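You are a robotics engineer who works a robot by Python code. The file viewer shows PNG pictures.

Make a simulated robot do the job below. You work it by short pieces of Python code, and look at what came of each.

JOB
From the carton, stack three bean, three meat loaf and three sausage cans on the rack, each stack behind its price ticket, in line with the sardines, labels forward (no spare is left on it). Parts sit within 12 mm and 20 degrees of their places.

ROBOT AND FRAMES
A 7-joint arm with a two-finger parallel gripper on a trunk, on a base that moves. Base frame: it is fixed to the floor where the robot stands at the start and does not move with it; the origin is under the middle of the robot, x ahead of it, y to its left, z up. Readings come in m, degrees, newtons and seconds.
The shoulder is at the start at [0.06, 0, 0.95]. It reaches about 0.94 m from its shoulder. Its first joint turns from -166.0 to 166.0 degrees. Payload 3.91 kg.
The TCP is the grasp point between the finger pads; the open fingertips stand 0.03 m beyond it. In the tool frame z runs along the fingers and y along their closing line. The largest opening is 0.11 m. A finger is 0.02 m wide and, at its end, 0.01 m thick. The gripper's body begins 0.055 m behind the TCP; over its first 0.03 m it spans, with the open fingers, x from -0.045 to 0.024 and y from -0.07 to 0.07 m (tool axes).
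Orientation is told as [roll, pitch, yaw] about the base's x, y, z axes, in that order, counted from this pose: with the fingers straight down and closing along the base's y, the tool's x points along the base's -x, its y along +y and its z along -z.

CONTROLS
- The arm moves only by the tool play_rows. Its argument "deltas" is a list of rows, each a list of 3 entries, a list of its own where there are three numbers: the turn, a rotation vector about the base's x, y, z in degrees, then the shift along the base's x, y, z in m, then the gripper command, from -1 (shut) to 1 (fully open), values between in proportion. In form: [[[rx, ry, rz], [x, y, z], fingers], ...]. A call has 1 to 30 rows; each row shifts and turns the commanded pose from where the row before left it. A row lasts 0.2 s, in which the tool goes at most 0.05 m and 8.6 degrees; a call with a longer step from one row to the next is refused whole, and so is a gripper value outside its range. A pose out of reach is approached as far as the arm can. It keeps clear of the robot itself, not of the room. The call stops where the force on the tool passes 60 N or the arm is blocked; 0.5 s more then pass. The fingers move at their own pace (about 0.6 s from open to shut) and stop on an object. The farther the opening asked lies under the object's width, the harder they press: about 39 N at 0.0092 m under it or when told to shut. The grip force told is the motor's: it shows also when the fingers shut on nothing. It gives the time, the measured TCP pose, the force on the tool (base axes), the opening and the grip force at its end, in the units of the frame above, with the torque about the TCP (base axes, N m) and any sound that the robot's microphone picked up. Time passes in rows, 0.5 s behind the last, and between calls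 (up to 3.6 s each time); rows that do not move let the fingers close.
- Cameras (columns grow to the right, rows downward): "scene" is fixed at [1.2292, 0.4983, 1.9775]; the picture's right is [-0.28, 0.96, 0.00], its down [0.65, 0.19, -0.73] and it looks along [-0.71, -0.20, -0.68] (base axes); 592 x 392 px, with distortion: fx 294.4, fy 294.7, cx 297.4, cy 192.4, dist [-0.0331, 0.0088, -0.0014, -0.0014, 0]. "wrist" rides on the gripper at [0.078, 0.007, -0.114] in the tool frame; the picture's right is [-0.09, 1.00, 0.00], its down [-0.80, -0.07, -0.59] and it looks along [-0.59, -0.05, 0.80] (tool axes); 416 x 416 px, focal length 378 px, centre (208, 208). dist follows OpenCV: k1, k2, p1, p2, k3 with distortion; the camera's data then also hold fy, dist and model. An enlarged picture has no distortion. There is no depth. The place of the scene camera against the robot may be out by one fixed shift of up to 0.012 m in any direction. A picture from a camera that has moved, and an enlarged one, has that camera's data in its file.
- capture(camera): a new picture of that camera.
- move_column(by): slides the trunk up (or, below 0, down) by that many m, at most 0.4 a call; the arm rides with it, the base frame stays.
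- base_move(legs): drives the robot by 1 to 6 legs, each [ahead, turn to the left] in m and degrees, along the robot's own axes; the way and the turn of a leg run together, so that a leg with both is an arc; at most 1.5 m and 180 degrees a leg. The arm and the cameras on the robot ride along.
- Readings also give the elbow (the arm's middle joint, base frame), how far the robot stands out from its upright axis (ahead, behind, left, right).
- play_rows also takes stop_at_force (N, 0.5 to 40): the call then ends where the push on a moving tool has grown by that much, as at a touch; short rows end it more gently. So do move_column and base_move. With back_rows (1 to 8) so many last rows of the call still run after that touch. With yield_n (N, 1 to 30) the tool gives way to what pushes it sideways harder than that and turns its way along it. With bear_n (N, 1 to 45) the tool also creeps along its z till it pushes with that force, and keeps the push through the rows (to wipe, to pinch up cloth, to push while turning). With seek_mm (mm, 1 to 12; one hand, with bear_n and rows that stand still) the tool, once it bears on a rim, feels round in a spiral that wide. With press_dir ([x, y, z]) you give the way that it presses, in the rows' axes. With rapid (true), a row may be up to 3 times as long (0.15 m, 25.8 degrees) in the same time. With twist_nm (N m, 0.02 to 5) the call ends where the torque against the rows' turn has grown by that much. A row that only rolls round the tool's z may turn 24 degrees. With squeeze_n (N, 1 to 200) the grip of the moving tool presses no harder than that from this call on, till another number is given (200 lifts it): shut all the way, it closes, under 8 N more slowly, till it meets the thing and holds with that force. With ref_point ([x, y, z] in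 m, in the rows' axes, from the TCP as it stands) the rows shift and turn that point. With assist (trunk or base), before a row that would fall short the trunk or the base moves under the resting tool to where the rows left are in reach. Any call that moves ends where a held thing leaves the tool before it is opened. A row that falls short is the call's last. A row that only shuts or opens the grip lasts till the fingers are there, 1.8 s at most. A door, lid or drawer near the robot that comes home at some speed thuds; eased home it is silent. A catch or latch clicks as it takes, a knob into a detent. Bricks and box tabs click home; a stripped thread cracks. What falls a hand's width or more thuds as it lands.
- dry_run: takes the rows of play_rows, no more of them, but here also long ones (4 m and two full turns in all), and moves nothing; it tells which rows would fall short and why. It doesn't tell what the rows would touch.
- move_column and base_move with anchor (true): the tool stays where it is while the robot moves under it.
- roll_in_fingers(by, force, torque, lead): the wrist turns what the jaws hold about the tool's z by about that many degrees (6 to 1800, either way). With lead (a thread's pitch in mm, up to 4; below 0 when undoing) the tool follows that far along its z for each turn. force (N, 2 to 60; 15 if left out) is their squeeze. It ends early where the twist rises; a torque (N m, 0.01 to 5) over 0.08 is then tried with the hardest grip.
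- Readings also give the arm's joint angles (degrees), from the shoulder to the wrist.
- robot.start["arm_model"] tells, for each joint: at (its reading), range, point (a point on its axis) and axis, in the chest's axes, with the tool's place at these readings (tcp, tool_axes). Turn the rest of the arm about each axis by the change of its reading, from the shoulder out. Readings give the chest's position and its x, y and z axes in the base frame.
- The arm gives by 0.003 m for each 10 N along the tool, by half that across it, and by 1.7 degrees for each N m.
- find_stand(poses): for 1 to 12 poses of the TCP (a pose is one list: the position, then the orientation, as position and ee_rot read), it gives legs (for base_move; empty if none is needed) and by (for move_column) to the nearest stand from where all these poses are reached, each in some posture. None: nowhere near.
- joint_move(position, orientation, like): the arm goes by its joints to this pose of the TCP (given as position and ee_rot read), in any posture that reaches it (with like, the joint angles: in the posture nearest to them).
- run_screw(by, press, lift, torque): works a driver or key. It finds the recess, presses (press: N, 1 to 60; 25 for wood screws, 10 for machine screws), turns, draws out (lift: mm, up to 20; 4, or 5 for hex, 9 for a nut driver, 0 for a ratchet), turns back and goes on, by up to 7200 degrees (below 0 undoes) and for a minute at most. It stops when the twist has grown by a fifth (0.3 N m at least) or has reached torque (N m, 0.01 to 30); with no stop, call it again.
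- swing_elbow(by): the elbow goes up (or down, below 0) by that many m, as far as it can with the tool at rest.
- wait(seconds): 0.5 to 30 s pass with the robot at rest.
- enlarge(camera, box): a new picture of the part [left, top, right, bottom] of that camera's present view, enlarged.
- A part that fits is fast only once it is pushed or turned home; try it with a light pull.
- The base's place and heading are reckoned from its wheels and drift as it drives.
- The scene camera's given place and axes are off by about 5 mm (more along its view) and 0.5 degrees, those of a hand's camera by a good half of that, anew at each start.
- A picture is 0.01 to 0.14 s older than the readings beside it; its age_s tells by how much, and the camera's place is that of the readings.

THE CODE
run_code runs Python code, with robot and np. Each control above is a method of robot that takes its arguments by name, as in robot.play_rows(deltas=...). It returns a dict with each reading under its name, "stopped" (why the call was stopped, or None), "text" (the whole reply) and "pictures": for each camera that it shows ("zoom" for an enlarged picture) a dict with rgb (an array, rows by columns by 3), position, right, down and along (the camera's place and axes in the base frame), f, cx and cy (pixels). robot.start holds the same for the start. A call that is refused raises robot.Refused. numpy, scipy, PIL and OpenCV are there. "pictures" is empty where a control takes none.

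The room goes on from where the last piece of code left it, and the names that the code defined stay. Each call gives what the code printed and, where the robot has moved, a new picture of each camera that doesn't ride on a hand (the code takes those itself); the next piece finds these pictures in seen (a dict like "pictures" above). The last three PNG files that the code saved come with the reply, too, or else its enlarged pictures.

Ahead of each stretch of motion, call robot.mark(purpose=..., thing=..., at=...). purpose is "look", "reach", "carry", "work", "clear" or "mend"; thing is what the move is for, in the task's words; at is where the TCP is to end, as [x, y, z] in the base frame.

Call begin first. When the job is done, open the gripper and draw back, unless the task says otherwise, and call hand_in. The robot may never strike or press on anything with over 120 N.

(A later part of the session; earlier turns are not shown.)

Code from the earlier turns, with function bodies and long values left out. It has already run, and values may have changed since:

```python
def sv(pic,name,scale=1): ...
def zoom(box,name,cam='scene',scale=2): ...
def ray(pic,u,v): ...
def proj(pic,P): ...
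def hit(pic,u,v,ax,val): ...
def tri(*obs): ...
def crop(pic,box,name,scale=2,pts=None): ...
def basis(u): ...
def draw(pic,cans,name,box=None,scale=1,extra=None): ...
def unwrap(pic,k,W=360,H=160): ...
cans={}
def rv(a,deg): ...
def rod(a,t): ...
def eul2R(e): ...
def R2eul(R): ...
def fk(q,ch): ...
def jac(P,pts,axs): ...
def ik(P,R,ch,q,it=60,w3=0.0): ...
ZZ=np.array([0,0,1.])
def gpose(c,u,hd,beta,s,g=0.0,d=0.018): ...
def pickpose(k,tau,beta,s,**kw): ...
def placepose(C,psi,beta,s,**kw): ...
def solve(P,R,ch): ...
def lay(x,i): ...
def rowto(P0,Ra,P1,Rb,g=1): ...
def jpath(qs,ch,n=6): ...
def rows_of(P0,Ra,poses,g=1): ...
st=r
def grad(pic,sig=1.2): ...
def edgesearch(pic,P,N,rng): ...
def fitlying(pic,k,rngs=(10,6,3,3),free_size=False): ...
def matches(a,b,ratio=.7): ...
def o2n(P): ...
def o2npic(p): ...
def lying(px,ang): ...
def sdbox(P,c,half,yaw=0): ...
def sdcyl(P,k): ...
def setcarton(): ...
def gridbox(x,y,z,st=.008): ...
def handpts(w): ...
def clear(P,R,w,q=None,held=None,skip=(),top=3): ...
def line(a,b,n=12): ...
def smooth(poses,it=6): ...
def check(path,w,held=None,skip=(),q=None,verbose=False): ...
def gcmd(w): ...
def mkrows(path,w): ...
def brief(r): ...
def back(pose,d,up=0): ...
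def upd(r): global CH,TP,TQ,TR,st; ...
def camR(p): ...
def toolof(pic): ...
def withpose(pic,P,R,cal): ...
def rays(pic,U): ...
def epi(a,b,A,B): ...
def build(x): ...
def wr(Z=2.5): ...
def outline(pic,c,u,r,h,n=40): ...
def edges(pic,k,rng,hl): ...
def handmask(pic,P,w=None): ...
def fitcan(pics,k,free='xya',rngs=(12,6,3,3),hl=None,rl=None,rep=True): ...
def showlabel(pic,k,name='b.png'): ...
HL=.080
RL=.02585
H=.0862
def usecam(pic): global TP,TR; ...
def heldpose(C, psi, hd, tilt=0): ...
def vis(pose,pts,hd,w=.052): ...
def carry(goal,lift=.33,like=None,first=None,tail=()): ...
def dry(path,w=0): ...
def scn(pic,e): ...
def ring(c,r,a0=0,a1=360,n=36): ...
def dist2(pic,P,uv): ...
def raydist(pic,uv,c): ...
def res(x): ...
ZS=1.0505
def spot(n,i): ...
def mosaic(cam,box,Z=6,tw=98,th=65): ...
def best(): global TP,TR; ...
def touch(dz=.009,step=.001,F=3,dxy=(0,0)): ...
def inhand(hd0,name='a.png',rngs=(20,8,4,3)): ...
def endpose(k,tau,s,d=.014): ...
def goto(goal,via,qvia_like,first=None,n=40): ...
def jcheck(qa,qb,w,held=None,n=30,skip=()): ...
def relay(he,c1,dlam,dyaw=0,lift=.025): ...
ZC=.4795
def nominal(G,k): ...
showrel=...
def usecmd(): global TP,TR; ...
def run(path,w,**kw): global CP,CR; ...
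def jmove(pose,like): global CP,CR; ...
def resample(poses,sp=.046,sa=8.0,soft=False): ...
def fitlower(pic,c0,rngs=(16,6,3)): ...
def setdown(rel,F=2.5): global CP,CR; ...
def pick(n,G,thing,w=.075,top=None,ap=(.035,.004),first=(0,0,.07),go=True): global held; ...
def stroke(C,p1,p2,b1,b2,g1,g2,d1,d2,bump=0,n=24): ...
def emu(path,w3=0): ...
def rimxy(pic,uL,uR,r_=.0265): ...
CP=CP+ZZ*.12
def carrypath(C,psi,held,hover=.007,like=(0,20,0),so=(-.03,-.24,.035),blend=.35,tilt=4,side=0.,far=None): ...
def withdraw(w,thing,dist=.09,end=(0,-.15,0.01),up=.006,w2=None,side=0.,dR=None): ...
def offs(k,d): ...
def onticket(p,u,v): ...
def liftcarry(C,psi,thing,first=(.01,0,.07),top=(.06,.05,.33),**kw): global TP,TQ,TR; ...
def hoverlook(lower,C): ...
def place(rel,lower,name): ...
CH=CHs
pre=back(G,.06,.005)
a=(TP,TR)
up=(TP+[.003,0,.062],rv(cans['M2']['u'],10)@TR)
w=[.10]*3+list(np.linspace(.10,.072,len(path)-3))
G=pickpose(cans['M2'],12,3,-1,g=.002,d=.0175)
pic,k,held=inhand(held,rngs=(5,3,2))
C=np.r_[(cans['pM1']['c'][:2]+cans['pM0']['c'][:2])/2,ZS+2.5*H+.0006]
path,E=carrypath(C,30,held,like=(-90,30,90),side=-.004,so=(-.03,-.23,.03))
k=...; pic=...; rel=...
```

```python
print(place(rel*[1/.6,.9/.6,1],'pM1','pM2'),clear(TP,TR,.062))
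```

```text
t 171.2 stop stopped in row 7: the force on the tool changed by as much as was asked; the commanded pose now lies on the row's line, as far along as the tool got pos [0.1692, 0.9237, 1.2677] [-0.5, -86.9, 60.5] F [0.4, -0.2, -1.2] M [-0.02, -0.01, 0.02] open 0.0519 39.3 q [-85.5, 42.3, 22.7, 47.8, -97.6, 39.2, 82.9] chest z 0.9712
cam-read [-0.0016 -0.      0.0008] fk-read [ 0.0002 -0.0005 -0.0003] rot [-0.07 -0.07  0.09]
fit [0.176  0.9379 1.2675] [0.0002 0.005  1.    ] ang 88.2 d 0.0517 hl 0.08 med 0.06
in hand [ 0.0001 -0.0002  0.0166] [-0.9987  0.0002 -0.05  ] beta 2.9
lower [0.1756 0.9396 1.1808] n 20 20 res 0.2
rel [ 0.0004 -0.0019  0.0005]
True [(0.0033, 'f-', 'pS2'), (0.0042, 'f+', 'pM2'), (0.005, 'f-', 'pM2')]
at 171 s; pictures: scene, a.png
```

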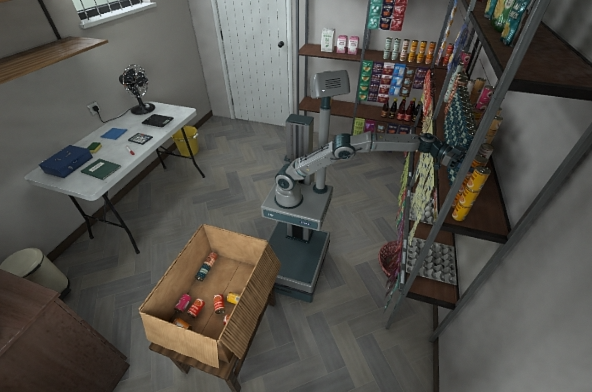

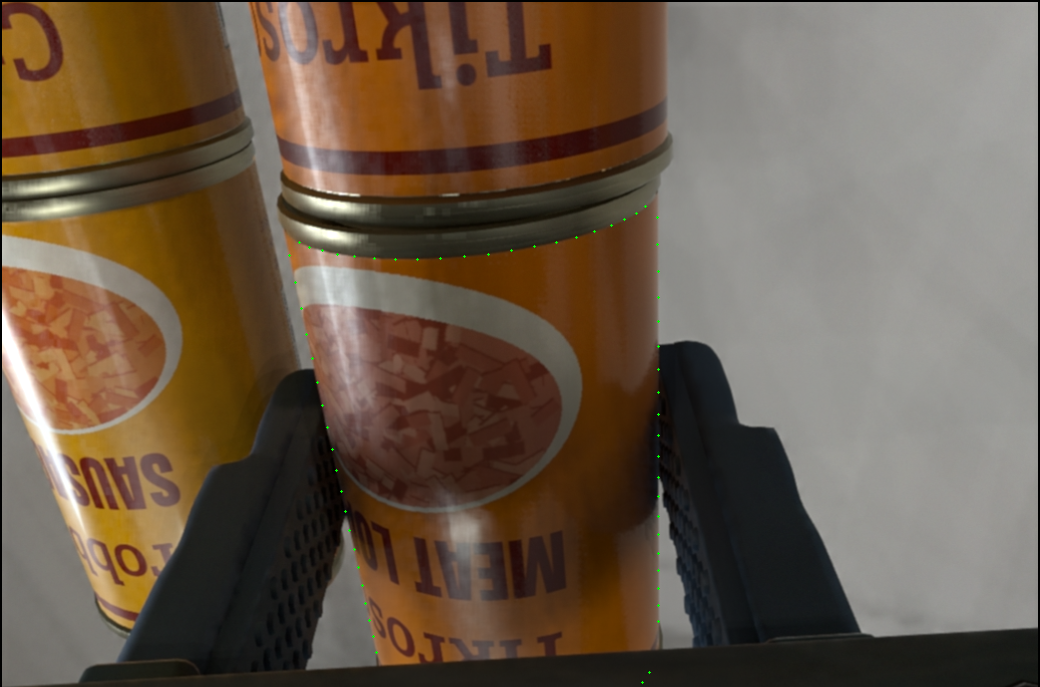

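```python
withdraw(.0605,'third meat loaf can',end=(0,-.15,-.01),up=.004,w2=.07,side=-.0005)
pic=wr(4); pic['w']=st['opening']; ks=[fitcan([pic],cans[n],free='xy',rngs=(15,6,3)) for n in ('pM2','pS2')]; draw(pic,ks,'a.png',scale=.6)
for n in ('B1','B2','B3','S3','M5'): cans[n]['c'][2]=ZC
CB=spot('B',0)+[-.002,0,0]
for tau,beta,g in [(12,2,.008),(12,2,.012),(12,6,.012),(15,3,.012),(8,6,.012)]:
    G=pickpose(cans['B2'],tau,beta,-1,g=g,d=.018); S=[s for s in solve(*G,CH) if abs(s[4])<100]; hd=nominal(G,cans['B2']); Pq=heldpose(CB,6,hd); q2=solve(*Pq,CH)
    print(tau,beta,g,S[0].round() if S else None,clear(*G,.064,S[0] if S else None,skip=['B2'],top=3),clear(*Pq,.06,q2[0],top=5))
```

```text
n 10 q end [-100    4    3  105 -107   42  114] max dq 10.0 clear [(0.0037, 0, 'f-', 'pM2'), (0.004, 0, 'f+', 'pM2'), (0.0075, 0, 'f-', 'pS2'), (0.0336, 0, 'f+', 'pM1'), (0.0446, 3, 'f-', 'pM1')]
t 173.9 stop None pos [0.1217, 0.694, 1.259] [-0.2, -87.0, 60.2] F [0.4, 0.7, 0.0] M [0.0, -0.01, -0.04] open 0.0703 0.0 q [-82.3, 3.8, 21.8, 105.5, -107.7, 43.8, 114.7] chest z 0.9712
err [-0.0014 -0.0018 -0.003 ] [ 0.11 -0.01 -0.08] to cmd [-0.0014 -0.0018 -0.003 ]
fit [0.1757 0.9356 1.2666] [0. 0. 1.] ang 0.0 d 0.0517 hl 0.08 med 0.89
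fit [0.248  0.9323 1.2671] [0. 0. 1.] ang 0.0 d 0.0517 hl 0.08 med 0.79
12 2 0.008 [ 21.  91.   0.  47.   6.  54. -60.] [(0.0014, 'f+', 'S3'), (0.0052, 'f-', 'floor'), (0.0206, 'f+', 'floor')] [(0.0037, 'f+', 'sd0'), (0.0051, 'f-', 'pM0'), (0.0255, 'f-', 'pM1'), (0.027, 'cam', 'sachets'), (0.0287, 'body', 'shelf')]
12 2 0.012 [ 21.  91.   0.  46.   6.  55. -60.] [(0.0047, 'f+', 'S3'), (0.0052, 'f-', 'floor'), (0.0206, 'f+', 'floor')] [(0.0037, 'f+', 'sd0'), (0.0051, 'f-', 'pM0'), (0.0216, 'f-', 'pM1'), (0.027, 'cam', 'sachets'), (0.0309, 'cam', 'shelf')]
12 6 0.012 [ 20.  93.   0.  41.   2.  59. -57.] [(0.0041, 'f+', 'S3'), (0.0046, 'f-', 'floor'), (0.02, 'f+', 'floor')] [(0.0035, 'f+', 'sd0'), (0.0051, 'f-', 'pM0'), (0.0207, 'f-', 'pM1'), (0.0316, 'cam', 'sachets'), (0.0354, 'cam', 'shelf')]
15 3 0.012 [ 21.  94.   0.  39.   7.  61. -60.] [(0.003, 'f-', 'floor'), (0.0044, 'f+', 'S3'), (0.0222, 'f+', 'floor')] [(0.0037, 'f+', 'sd0'), (0.0051, 'f-', 'pM0'), (0.0214, 'f-', 'pM1'), (0.0282, 'cam', 'sachets'), (0.032, 'cam', 'shelf')]
8 6 0.012 [ 19.  90.   0.  48.  -0.  52. -54.] [(0.0045, 'f+', 'S3'), (0.0073, 'f-', 'floor'), (0.0176, 'f+', 'floor')] [(0.0035, 'f+', 'sd0'), (0.0051, 'f-', 'pM0'), (0.0207, 'f-', 'pM1'), (0.0316, 'cam', 'sachets'), (0.0354, 'cam', 'shelf')]
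at 174 s; pictures: scene, a.png
```

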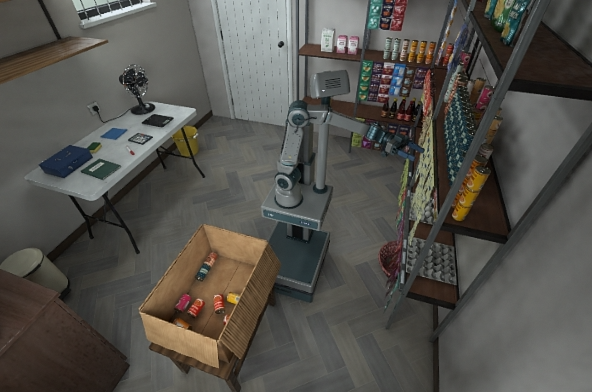

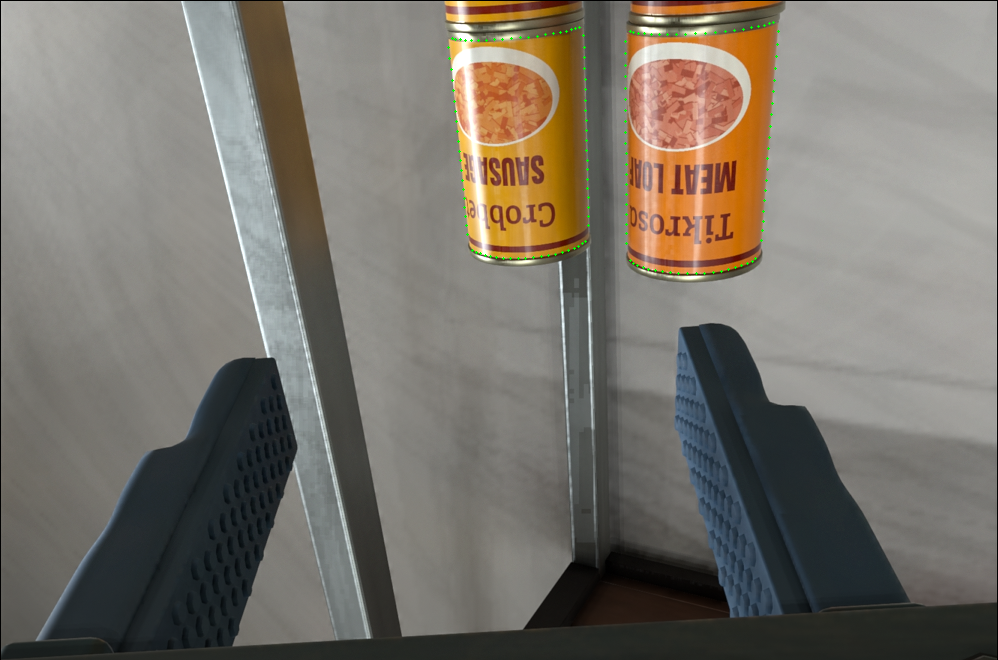

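```python
def approach(n,G,thing,w,viaoff,pre=None,extra=(),skip=None):
    pre=pre or back(G,.065,.005); via=(G[0]+np.array(viaoff),G[1])
    S=[s for s in solve(*via,CH) if s[5]>0 and abs(s[4])<100]; qv=S[0]; print(qv.round()); jcheck(TQ,qv,st['opening'])
    path=resample([via]+line(via,pre,10),soft=False); check(path+[G],w,q=qv,skip=[n])
    robot.mark(purpose='reach',thing=thing,at=G[0].tolist()); jmove(via,qv); usecmd()
    if not dry(path+[G],w): return
    run(path,w); pic=wr(); pic['w']=st['opening']; k=fitcan([pic],cans[n],free='xya',rngs=(20,8,4,3)); ks=[fitcan([pic],cans[e],free='xy',rngs=(12,5,3)) for e in extra]
    draw(pic,[k]+ks,'a.png'); showlabel(pic,k); print('cam-cmd',pic['TP']-CP); return pic,k
G=pickpose(cans['B2'],12,3,-1,g=.015,d=.018)
pic,k=approach('B2',G,'first bean can',.064,(-.01,.0,.35),extra=['S3'])
```

```text
[ 21.  50.   0.  69.   4.  73. -58.]
[(0.1125, 0.9, 'f+', 'wall+y'), (0.1127, 0.1, 'f+', 'post'), (0.1384, 0.83, 'f-', 'wall+y'), (0.1552, 0.07, 'f-', 'post'), (0.1585, 0.17, 'body', 'post')]
n 9 q end [ 21  92   0  44   5  56 -59] max dq 8.0 clear [(0.005, 8, 'f-', 'floor'), (0.007, 8, 'f+', 'S3'), (0.0204, 8, 'f+', 'floor'), (0.0397, 8, 'f-', 'B1'), (0.0652, 7, 'f+', 'B3')]
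t 178.3 stop None pos [0.6431, -0.1115, 0.8471] [12.0, 2.9, 32.2] F [0.0, 0.5, -0.2] M [0.03, -0.02, 0.0] open 0.0703 0.0 q [21.5, 50.5, 1.3, 68.6, 3.5, 72.5, -57.0] chest z 0.9725
err [-0.0007 -0.0002  0.    ]
dry: every row is in reach
t 180.4 stop None pos [0.6613, -0.1242, 0.5667] [11.9, 3.0, 32.3] F [1.2, 0.2, -1.2] M [0.01, -0.02, 0.0] open 0.0641 0.0 q [22.0, 83.5, 1.9, 49.7, 2.6, 58.6, -58.2] chest z 0.9725
err [-0.0025 -0.0032  0.0011] [-0.13 -0.01 -0.06] to cmd [-0.0025 -0.0032  0.0011]
fit [ 0.6363 -0.1157  0.4795] [0.8477 0.5304 0.    ] ang 32.0 d 0.0517 hl 0.08 med 0.48
fit [ 0.5857 -0.0407  0.4795] [-0.0522 -0.9986  0.    ] ang -93.0 d 0.0517 hl 0.08 med 0.09
cam-cmd [-0.0039 -0.0017  0.001 ]
at 180 s; pictures: scene, a.png, b.png
```

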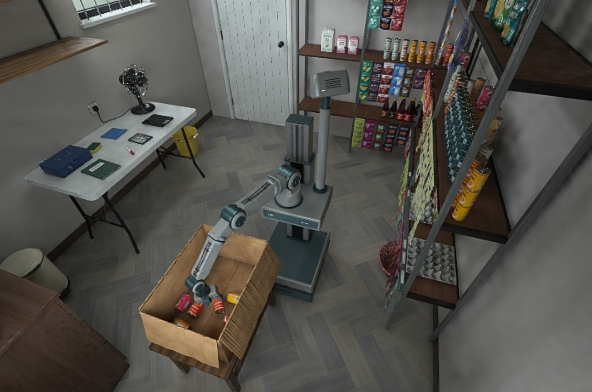

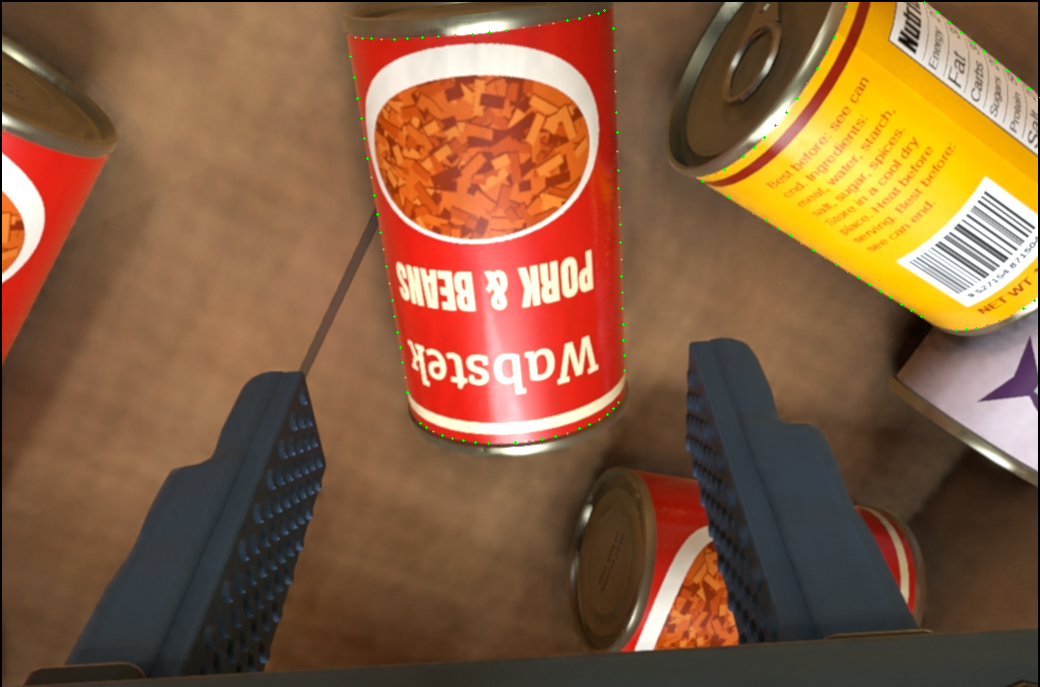

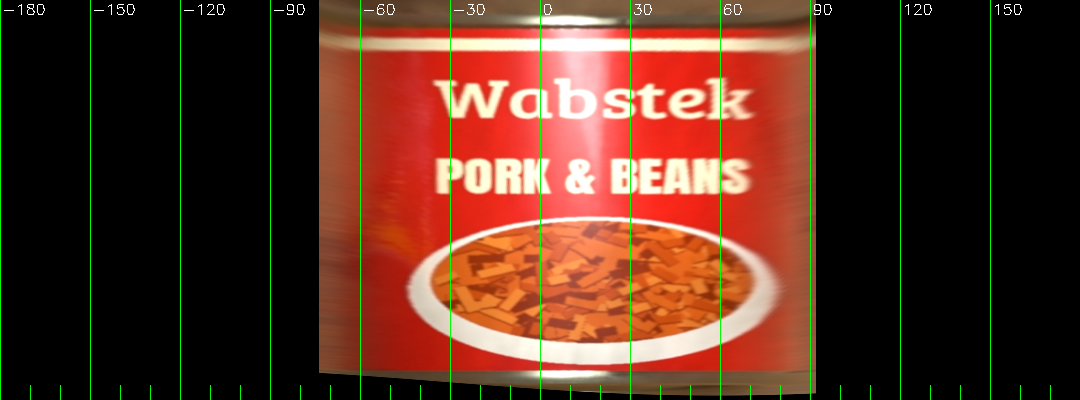

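```python
cans['B2']=dict(k,r=.0264,h=H); cans['B2']['c']=k['c']+(CP-pic['TP'])*[.4,.4,0]
G=pickpose(cans['B2'],13,3,-1,g=.014,d=.018)
if pick('B2',G,'first bean can',w=.064,top=(G[0]+[-.03,.05,.33],G[1]),ap=(.035,.003),first=(.002,-.004,.07)):
    del cans['B2']; pic,k,held=inhand(held,rngs=(20,8,4,3)); showrel(pic,k)
```

```text
n 3 q end [ 21  93   2  42   3  58 -59] max dq 4.0 clear [(0.0044, 2, 'f-', 'floor'), (0.0054, 2, 'f+', 'S3'), (0.021, 2, 'f+', 'floor'), (0.0405, 2, 'f-', 'B1'), (0.0522, 0, 'f+', 'B3')]
n 9 q end [ 18  47   1  80   5  66 -55] max dq 7.0 clear [(0.0174, 0, 'f+', 'S3'), (0.0203, 0, 'held', 'S3'), (0.0263, 0, 'held', 'B3'), (0.0483, 0, 'f+', 'B3'), (0.067, 1, 'f-', 'B1')]
dry: every row is in reach
t 182.7 stop None pos [0.6513, -0.1111, 0.4988] [13.1, 2.8, 32.7] F [0.8, -0.1, 0.0] M [0.02, 0.01, -0.02] open 0.0513 39.0 q [21.8, 92.3, 2.6, 43.1, 2.6, 57.2, -58.7] chest z 0.9725
err [-0.0014 -0.0006  0.0018] [ 0.14 -0.06 -0.01] to cmd [-0.0014 -0.0006  0.0018]
t 185.0 stop None pos [0.6226, -0.0612, 0.8264] [13.1, 2.8, 32.8] F [0.0, -0.3, -1.2] M [-0.01, -0.02, 0.02] open 0.0513 39.3 q [18.9, 46.7, 2.4, 80.0, 4.4, 65.5, -54.8] chest z 0.971
err [-0.0001 -0.0007 -0.0006] [ 0.14 -0.06  0.09] to cmd [-0.0001 -0.0007 -0.0006]
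fit [ 0.6076 -0.0637  0.8079] [0.8455 0.534  0.0009] ang 32.3 d 0.0517 hl 0.08 med 0.01
in hand [ 0.0126 -0.0003  0.0199] [-0.9987  0.0031 -0.051 ] beta 2.9
at 185 s; pictures: scene, a.png, b.png
```

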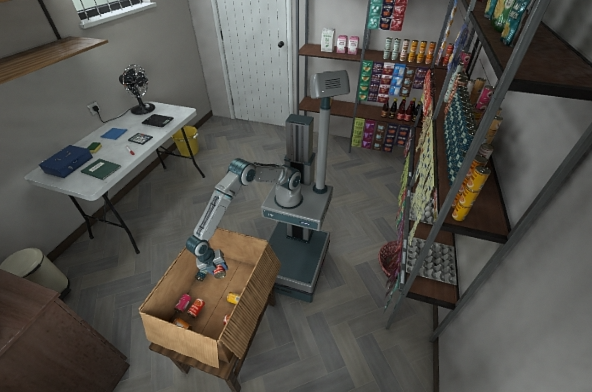

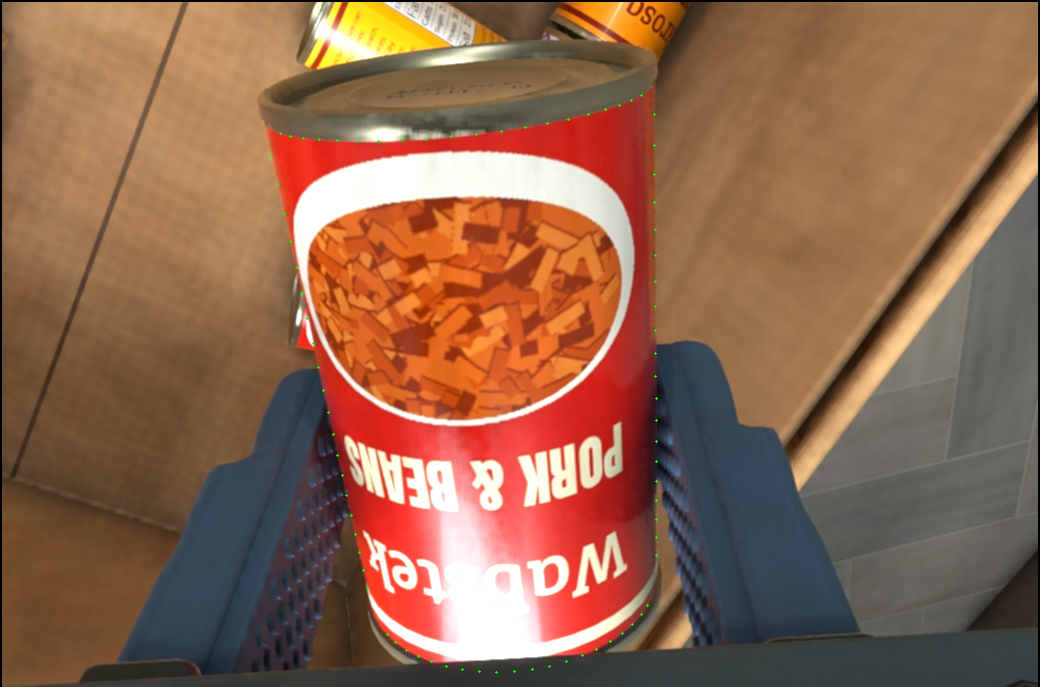

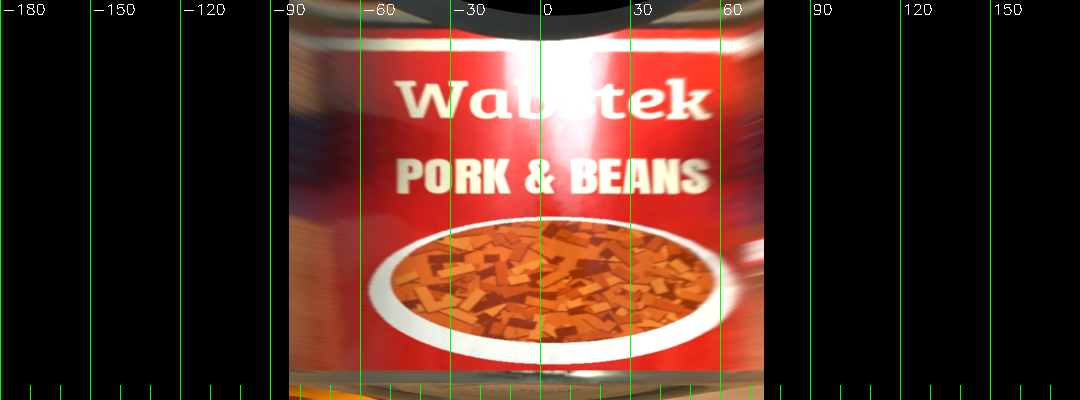

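```python
def tomouth(C,psi,thing,like,gap=.07,hover=.016):
    h=np.array([np.sin(np.radians(psi)),np.cos(np.radians(psi)),0]); usecmd(); a=(TP,TR)
    M=heldpose(C-h*gap+ZZ*hover,psi,held); W=heldpose(C+[.02,-.25,.04],psi,held,4); W2=heldpose(C-h*.14+ZZ*(hover+.008),psi,held)
    S=solve(*W,CH); qg=min(S,key=lambda q:np.abs(q[4:]-np.array(like)).sum()); J=jpath([ik(*a,CH,TQ)[0],qg],CH,40); L=line(a,W,40); J[-1]=W
    dense=[a]+[(j[0]*.65+l[0]*.35,j[1]) for j,l in zip(J,L)]+line(W,W2,5)+line(W2,M,4)
    path=resample(smooth(dense,8),sp=.0488,sa=8.4,soft=True); check(path,.052,held)
    if not dry(path+[heldpose(C,psi,held)]): return
    robot.mark(purpose='carry',thing=thing,at=heldpose(C,psi,held)[0].tolist()); return not run(path,0)['stopped']
CB=spot('B',0)+[-.0015,0,0]
if tomouth(CB,4,'first bean can',(90,20,-90)):
    pic,k,hd=inhand(held,rngs=(10,5,3)); km=fitcan([pic],cans['pM0'],free='xy',rngs=(15,6,3)); sd=dict(c=np.array([.0315,.9438,ZS+H/2]),u=ZZ,r=RL,h=HL)
    draw(pic,[k,km,sd,dict(sd,c=sd['c']+ZZ*H)],'a.png'); print('cam-cmd',pic['TP']-CP)
```

```text
n 27 q end [-93  28   1  94   9 -30  -8] max dq 18.0 clear [(0.016, 26, 'held', 'shelf'), (0.0205, 26, 'held', 'wire'), (0.0216, 26, 'held', 'sachets'), (0.0418, 26, 'f+', 'sd0'), (0.0656, 1, 'held', 'wall+y')]
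dry: every row is in reach
t 191.0 stop None pos [0.0972, 0.8509, 1.1237] [7.5, -87.2, 78.5] F [-0.1, -0.2, -2.0] M [-0.06, 0.01, 0.01] open 0.0513 38.7 q [-105.9, 29.2, -16.7, 94.1, 3.4, -29.2, 5.5] chest z 0.9727
err [-0.002  -0.0007  0.0005] [ 0.16  0.17 -0.  ] to cmd [-0.002  -0.0007  0.0005]
fit [0.0973 0.8736 1.1105] [ 0.0017 -0.0016  1.    ] ang -42.6 d 0.0517 hl 0.08 med 0.03
in hand [ 0.0127 -0.0003  0.0198] [-0.9987  0.0037 -0.0516] beta 3.0
fit [0.1746 0.9393 1.0936] [0. 0. 1.] ang 0.0 d 0.0517 hl 0.08 med 0.14
cam-cmd [-0.0035  0.0029  0.001 ]
at 191 s; pictures: scene, a.png
```

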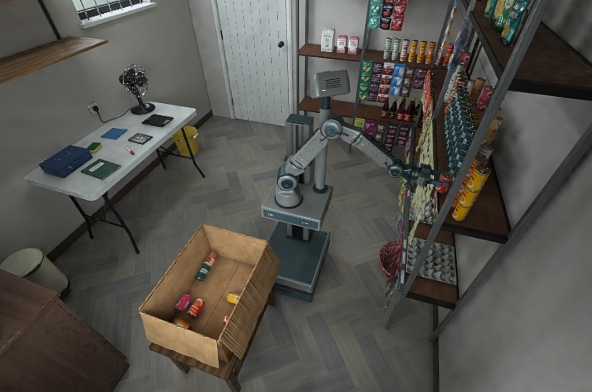

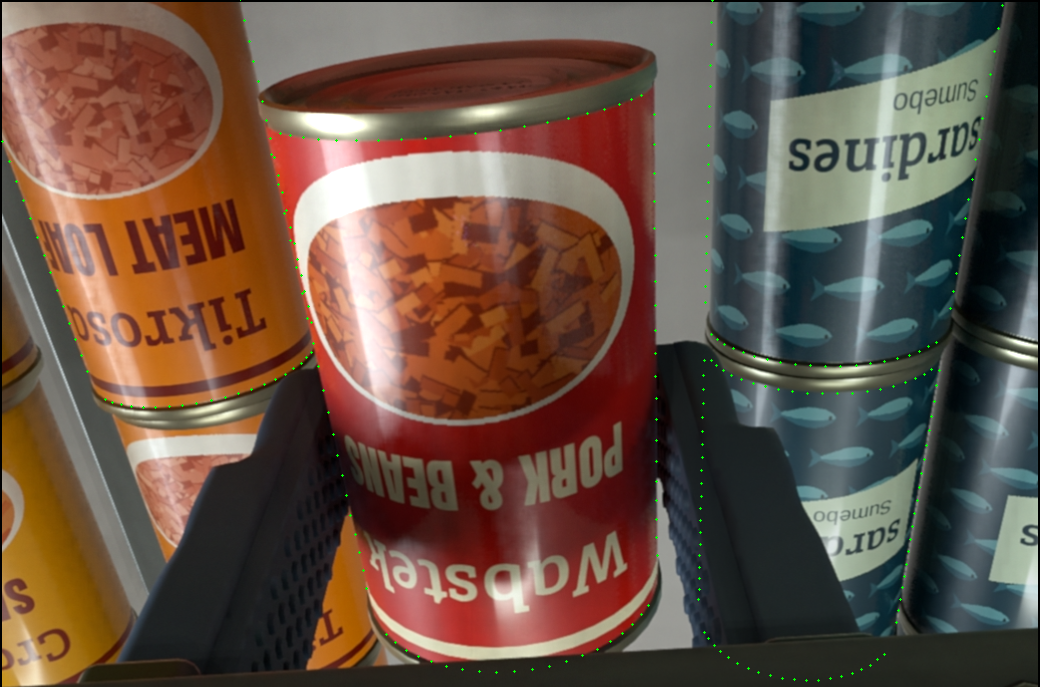

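```python
def insert(d):
    usecmd(); d=np.array(d); path=[(TP+np.r_[d[:2]*f,d[2]*g],TR) for f,g in ((.15,0),(.42,.1),(.68,.3),(.86,.6),(.96,.85),(1,1))]; check(path,.052,held); return run(path,0)
insert([.005,.0685,-.0105]); pic,k,hd=inhand(held,rngs=(10,5,3)); best(); print('over',TP+TR@held['c']-spot('B',0),'to cmd',TP-CP,'cam-cmd',pic['TP']-CP); draw(pic,[k,km,sd,dict(sd,c=sd['c']+ZZ*H)],'a.png'); print(clear(TP,TR,.06,top=4))
```

```text
n 6 q end [-98  39  -8  77   6 -23   0] max dq 4.0 clear [(0.0055, 5, 'held', 'shelf'), (0.0087, 5, 'f-', 'pM0'), (0.0097, 5, 'f+', 'sd0'), (0.0138, 2, 'f-', 'pM1'), (0.0205, 0, 'held', 'wire')]
t 192.9 stop None pos [0.1042, 0.9199, 1.112] [6.8, -87.1, 79.3] F [-0.5, -0.4, -1.8] M [-0.01, 0.0, -0.03] open 0.0513 39.1 q [-102.0, 39.4, -14.5, 77.8, 2.7, -23.3, 7.1] chest z 0.9727
err [-0.     -0.0002 -0.0007] [0.05 0.16 0.1 ] to cmd [-0.     -0.0002 -0.0007]
fit [0.104  0.9408 1.1009] [0.0007 0.0136 0.9999] ang 87.0 d 0.0517 hl 0.08 med 0.09
in hand [ 0.0117 -0.0003  0.0202] [-0.9993  0.0046 -0.0368] beta 2.1
cam-read [-0.0018  0.0013  0.0017] fk-read [ 0.0001 -0.0009  0.0017] rot [-0.01 -0.09 -0.11]
over [-0.0023 -0.0011  0.0061] to cmd [-0.0009  0.0002  0.0005] cam-cmd [-0.0018  0.0011  0.001 ]
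[(0.0051, 'f+', 'sd0'), (0.0056, 'f-', 'pM0'), (0.0153, 'f-', 'pM1'), (0.0324, 'cam', 'sachets')]
at 193 s; pictures: scene, a.png
```

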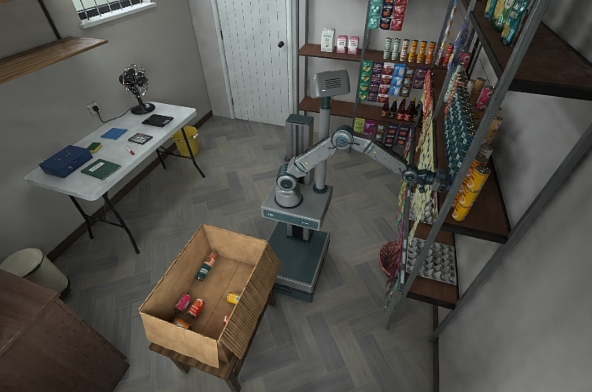

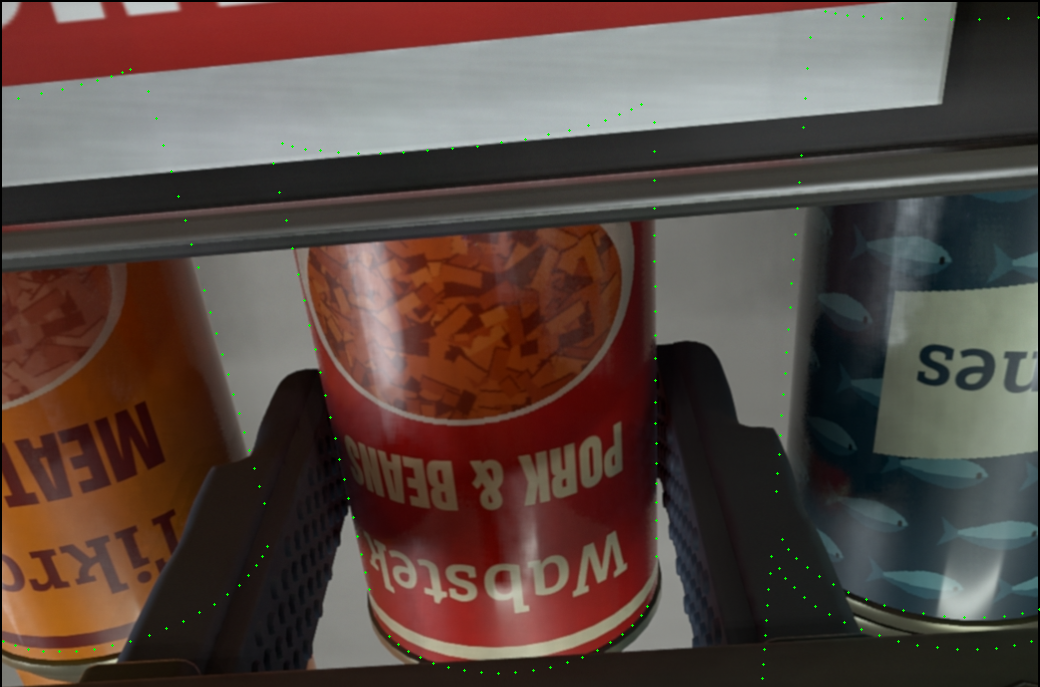

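```python
r=setdown(np.array([0,-.0005,.006])); print('off',TP+TR@held['c']-spot('B',0),clear(TP,TR,.06,top=4)); pic=wr(); sv(pic,'a.png')
```

```text
t 195.0 stop stopped in row 8: the force on the tool changed by as much as was asked; the commanded pose now lies on the row's line, as far along as the tool got pos [0.1033, 0.919, 1.1079] [6.0, -87.2, 80.1] F [1.2, -0.4, -1.8] M [-0.04, -0.04, -0.01] open 0.0513 38.9 q [-101.9, 39.9, -14.4, 77.9, 2.7, -23.9, 7.0] chest z 0.9726
cam-read [-0.0003  0.0035  0.0002] fk-read [ 0.0012  0.001  -0.0002] rot [-0.1  -0.07 -0.2 ]
off [-0.0022 -0.0004  0.0008] [(0.0049, 'f+', 'sd0'), (0.0056, 'f-', 'pM0'), (0.0202, 'f-', 'pM1'), (0.0318, 'cam', 'sachets')]
at 195 s; pictures: scene, a.png
```

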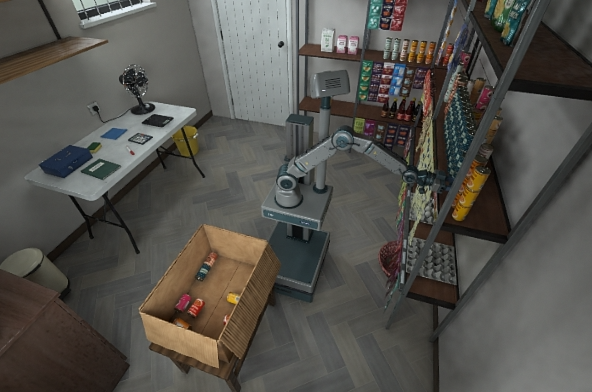

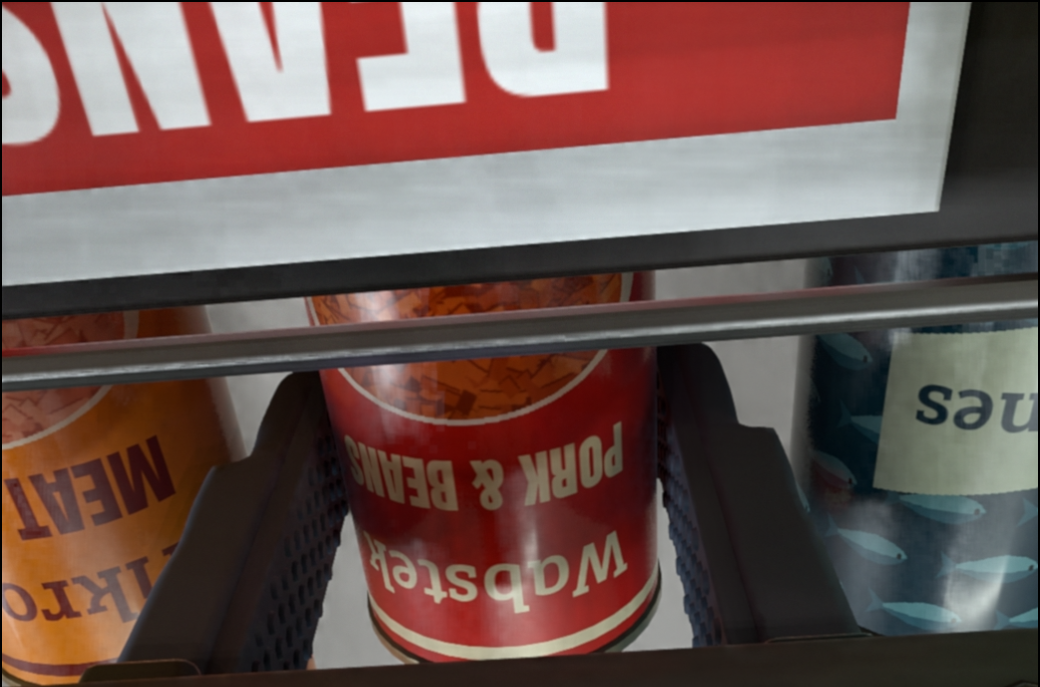

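```python
cans['pB0']=dict(c=np.r_[(TP+TR@held['c'])[:2],ZS+H/2],u=ZZ,r=.0264,h=H)
withdraw(.0605,'first bean can',end=(0.02,-.14,.03),up=.006,w2=.072)
pic=wr(4); pic['w']=st['opening']; ks=[fitcan([pic],cans[n],free='xy',rngs=(15,6,3)) for n in ('pB0','pM0')]; draw(pic,ks+[sd],'a.png',scale=.6); showlabel(pic,ks[0])
for tau,beta,g in [(0,-6,0),(0,-8,-.002),(0,-10,-.002),(-3,-8,0)]:
    G=pickpose(cans['B3'],tau,beta,-1,g=g,d=.018); S=[s for s in solve(*G,CH) if abs(s[4])<100]; hd=nominal(G,cans['B3']); Pq=heldpose(cans['pB0']['c']+ZZ*H,3,hd); q2=solve(*Pq,CH)
    print(tau,beta,g,S[0].round() if S else None,clear(*G,.07,S[0] if S else None,skip=['B3'],top=3),clear(*Pq,.06,q2[0],top=4))
```

```text
n 10 q end [-95   6  -4 124   3 -37  -1] max dq 8.0 clear [(0.0036, 0, 'f-', 'pB0'), (0.0041, 0, 'f+', 'pB0'), (0.0053, 0, 'f-', 'pM0'), (0.0066, 0, 'f+', 'sd0'), (0.0599, 5, 'f+', 'shelf')]
t 198.0 stop None pos [0.1204, 0.6899, 1.1426] [5.6, -87.2, 80.3] F [-0.1, 0.6, 0.1] M [0.0, 0.01, -0.02] open 0.072 0.1 q [-103.5, 5.6, -13.8, 124.1, 1.0, -36.8, 0.8] chest z 0.9727
err [ 0.0032 -0.0013 -0.0014] [ 0.05  0.03 -0.09] to cmd [ 0.0032 -0.0013 -0.0014]
fit [0.1063 0.9353 1.0936] [0. 0. 1.] ang 0.0 d 0.0517 hl 0.08 med 0.0
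fit [0.1741 0.9321 1.0936] [0. 0. 1.] ang 0.0 d 0.0517 hl 0.08 med 0.0
0 -6 0 [  11.   89.    0.   51.    8.   43. -121.] [(0.013, 'f+', 'floor'), (0.013, 'f-', 'floor'), (0.0149, 'j6', 'wall+y')] [(0.0034, 'f-', 'pM1'), (0.0049, 'f+', 'sd0'), (0.0289, 'cam', 'shelf'), (0.0319, 'f-', 'pM0')]
0 -8 -0.002 [  12.   90.    0.   49.   10.   45. -123.] [(0.0127, 'f+', 'floor'), (0.0127, 'f-', 'floor'), (0.0198, 'f+', 'tuna')] [(0.0032, 'f-', 'pM1'), (0.0047, 'f+', 'sd0'), (0.0224, 'cam', 'shelf'), (0.0259, 'cam', 'wire')]
0 -10 -0.002 [  12.   90.    0.   47.   12.   47. -125.] [(0.0124, 'f+', 'floor'), (0.0124, 'f-', 'floor'), (0.0195, 'f+', 'tuna')] [(0.003, 'f-', 'pM1'), (0.0046, 'f+', 'sd0'), (0.0169, 'cam', 'shelf'), (0.0204, 'cam', 'wire')]
-3 -8 0 [  12.   88.    1.   54.   12.   40. -126.] [(0.0104, 'f+', 'floor'), (0.0146, 'f-', 'floor'), (0.0185, 'f+', 'tuna')] [(0.0032, 'f-', 'pM1'), (0.0047, 'f+', 'sd0'), (0.0234, 'cam', 'shelf'), (0.0271, 'cam', 'wire')]
at 198 s; pictures: scene, a.png, b.png
```

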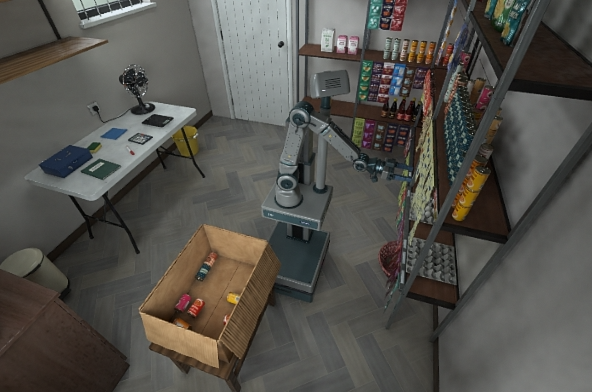

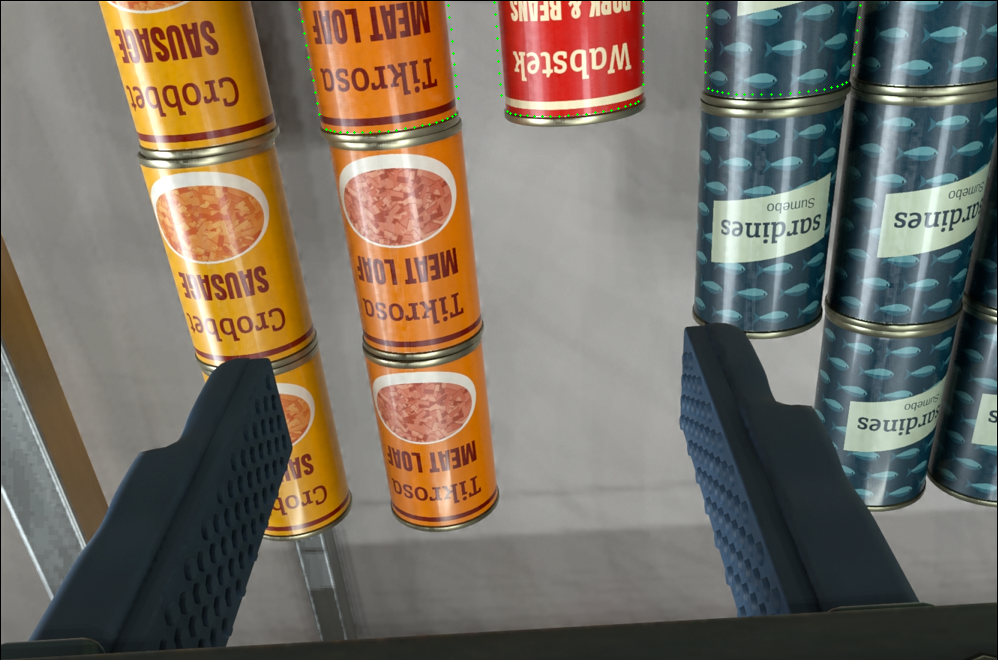

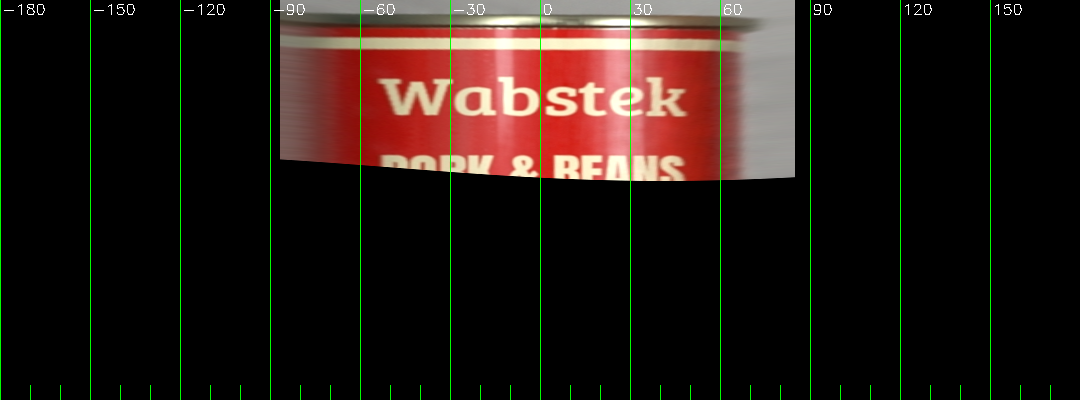

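```python
G=pickpose(cans['B3'],-1,-7.5,-1,g=0,d=.018)
pic,k=approach('B3',G,'second bean can',.07,(-.01,-.03,.35))
```

```text
[  14.   49.    0.   71.    8.   63. -122.]
[(0.0884, 0.93, 'f+', 'wall+y'), (0.0928, 0.93, 'f-', 'wall+y'), (0.1094, 0.17, 'f+', 'shelf'), (0.1117, 0.17, 'f+', 'wire'), (0.1119, 0.17, 'f+', 'post')]
n 9 q end [  12   89    1   51    9   43 -123] max dq 10.0 clear [(0.012, 8, 'f+', 'floor'), (0.0134, 8, 'f-', 'floor'), (0.0183, 8, 'f+', 'tuna'), (0.0218, 8, 'j6', 'wall+y'), (0.0338, 7, 'body', 'wall+y')]
t 202.9 stop None pos [0.6917, -0.0449, 0.8484] [-1.0, -7.4, 100.8] F [0.2, -0.8, 0.1] M [0.02, -0.04, 0.01] open 0.072 0.0 q [13.8, 49.0, -0.9, 71.1, 8.5, 62.8, -122.4] chest z 0.9732
err [-0.0002  0.0007  0.0011]
dry: every row is in reach
t 205.0 stop None pos [0.7001, -0.0252, 0.5656] [-1.1, -7.4, 100.9] F [0.3, -0.4, -0.1] M [0.01, 0.01, -0.01] open 0.0699 0.1 q [13.0, 78.5, 1.3, 61.1, 8.5, 43.1, -123.0] chest z 0.9722
err [-0.0023 -0.0011 -0.0012] [-0.08 -0.11 -0.1 ] to cmd [-0.0023 -0.0011 -0.0012]
fit [ 0.7005 -0.0124  0.4795] [-0.187   0.9824  0.    ] ang 100.8 d 0.0517 hl 0.08 med 0.46
cam-cmd [-0.0029 -0.0003 -0.0004]
at 205 s; pictures: scene, a.png, b.png
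```

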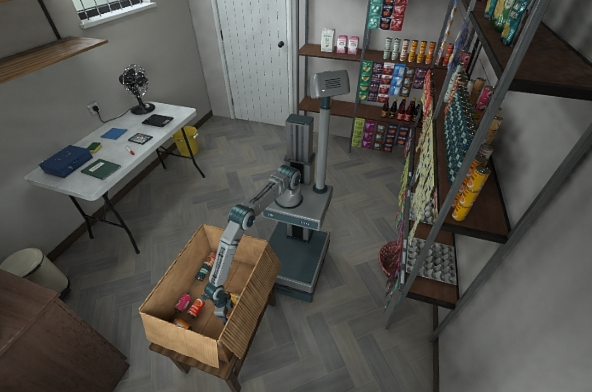

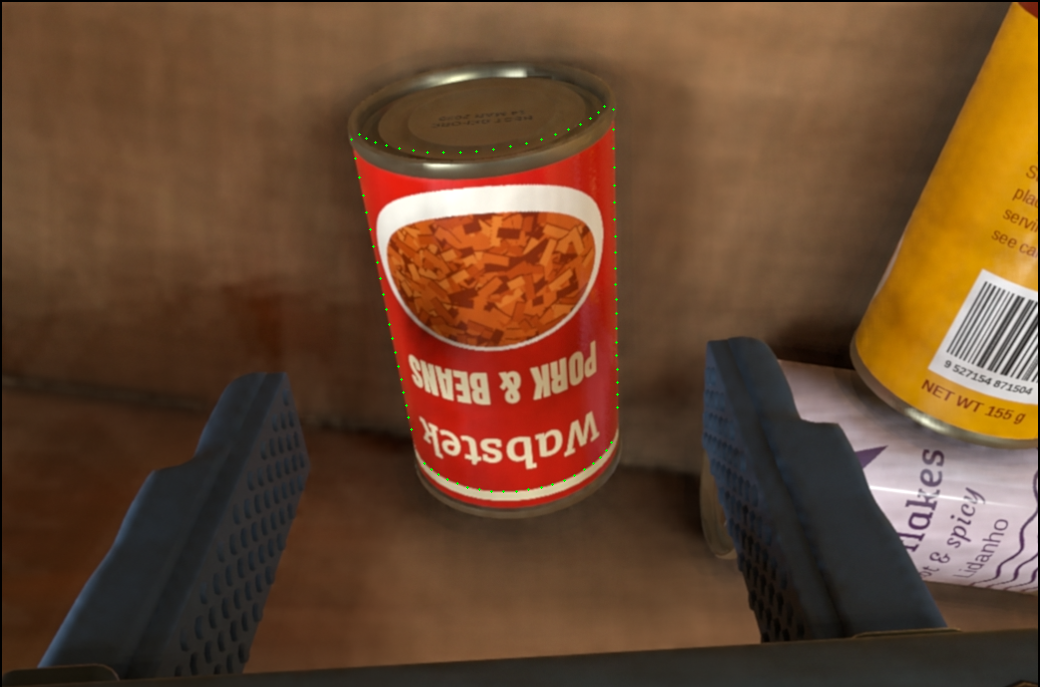

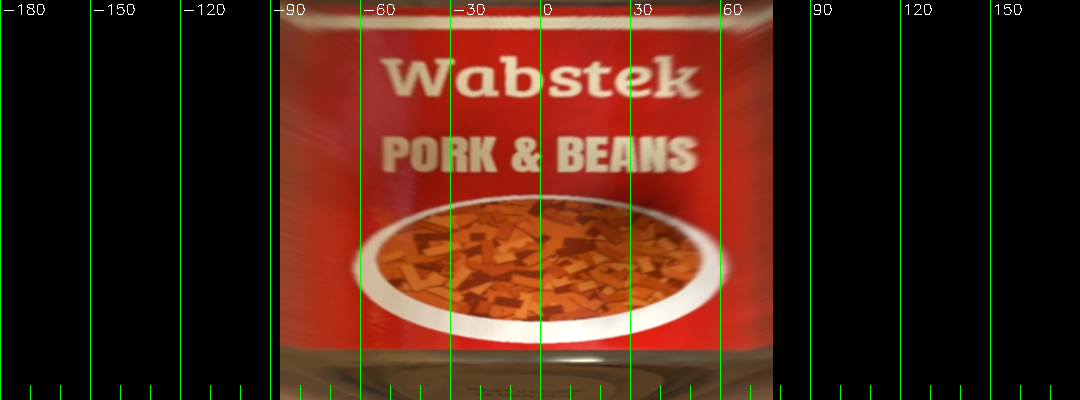

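```python
k=fitcan([pic],dict(k,c=k['c']+k['u']*.0052),free='xya',rngs=(5,3,2))
cans['B3']=dict(k,r=.0264,h=H); cans['B3']['c']=k['c']+(CP-pic['TP'])*[.4,.4,0]
G=pickpose(cans['B3'],-1,-7.5,-1,g=-.003,d=.018)
if pick('B3',G,'second bean can',w=.07,top=(G[0]+[-.04,-.005,.33],G[1]),ap=(.035,.003),first=(0,-.008,.07)):
    del cans['B3']; pic,k,held=inhand(held,rngs=(14,6,3)); showrel(pic,k)
```

```text
fit [ 0.6995 -0.0076  0.4795] [-0.1867  0.9824  0.    ] ang 100.8 d 0.0517 hl 0.08 med 0.46
n 3 q end [  12   88    1   52    9   42 -122] max dq 4.0 clear [(0.012, 2, 'f+', 'floor'), (0.0134, 2, 'f-', 'floor'), (0.0161, 2, 'f+', 'tuna'), (0.019, 2, 'j6', 'wall+y'), (0.0243, 1, 'body', 'wall+y')]
n 9 q end [  13   45    0   83    9   55 -122] max dq 6.0 clear [(0.0126, 0, 'held', 'wall+y'), (0.0221, 0, 'j6', 'wall+y'), (0.0229, 0, 'held', 'tuna'), (0.0252, 0, 'f+', 'tuna'), (0.0293, 1, 'body', 'wall+y')]
dry: every row is in reach
t 207.3 stop None pos [0.703, -0.0144, 0.4965] [-1.1, -7.4, 100.9] F [-1.2, -0.5, 0.1] M [0.01, -0.01, 0.02] open 0.0517 39.4 q [12.1, 88.7, 1.8, 51.2, 7.9, 42.6, -121.9] chest z 0.9722
err [ 0.0016 -0.0016 -0.0008] [-0.08 -0.11 -0.  ] to cmd [ 0.0016 -0.0016 -0.0008]
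t 209.6 stop None pos [0.6624, -0.0208, 0.8251] [-1.0, -7.4, 100.8] F [0.0, 0.1, -1.3] M [-0.02, 0.0, -0.01] open 0.0517 38.7 q [13.3, 45.4, 0.7, 82.2, 8.0, 55.1, -121.4] chest z 0.9718
err [ 0.001  -0.003  -0.0022] [-0.1  -0.01 -0.09] to cmd [ 0.001  -0.003  -0.0022]
fit [ 0.6607 -0.0139  0.8082] [-0.1858  0.9826 -0.0044] ang 100.7 d 0.0517 hl 0.08 med 0.1
in hand [-0.0025 -0.0002  0.0166] [-0.991  -0.0012  0.1339] beta -7.7
at 210 s; pictures: scene, a.png, b.png
```

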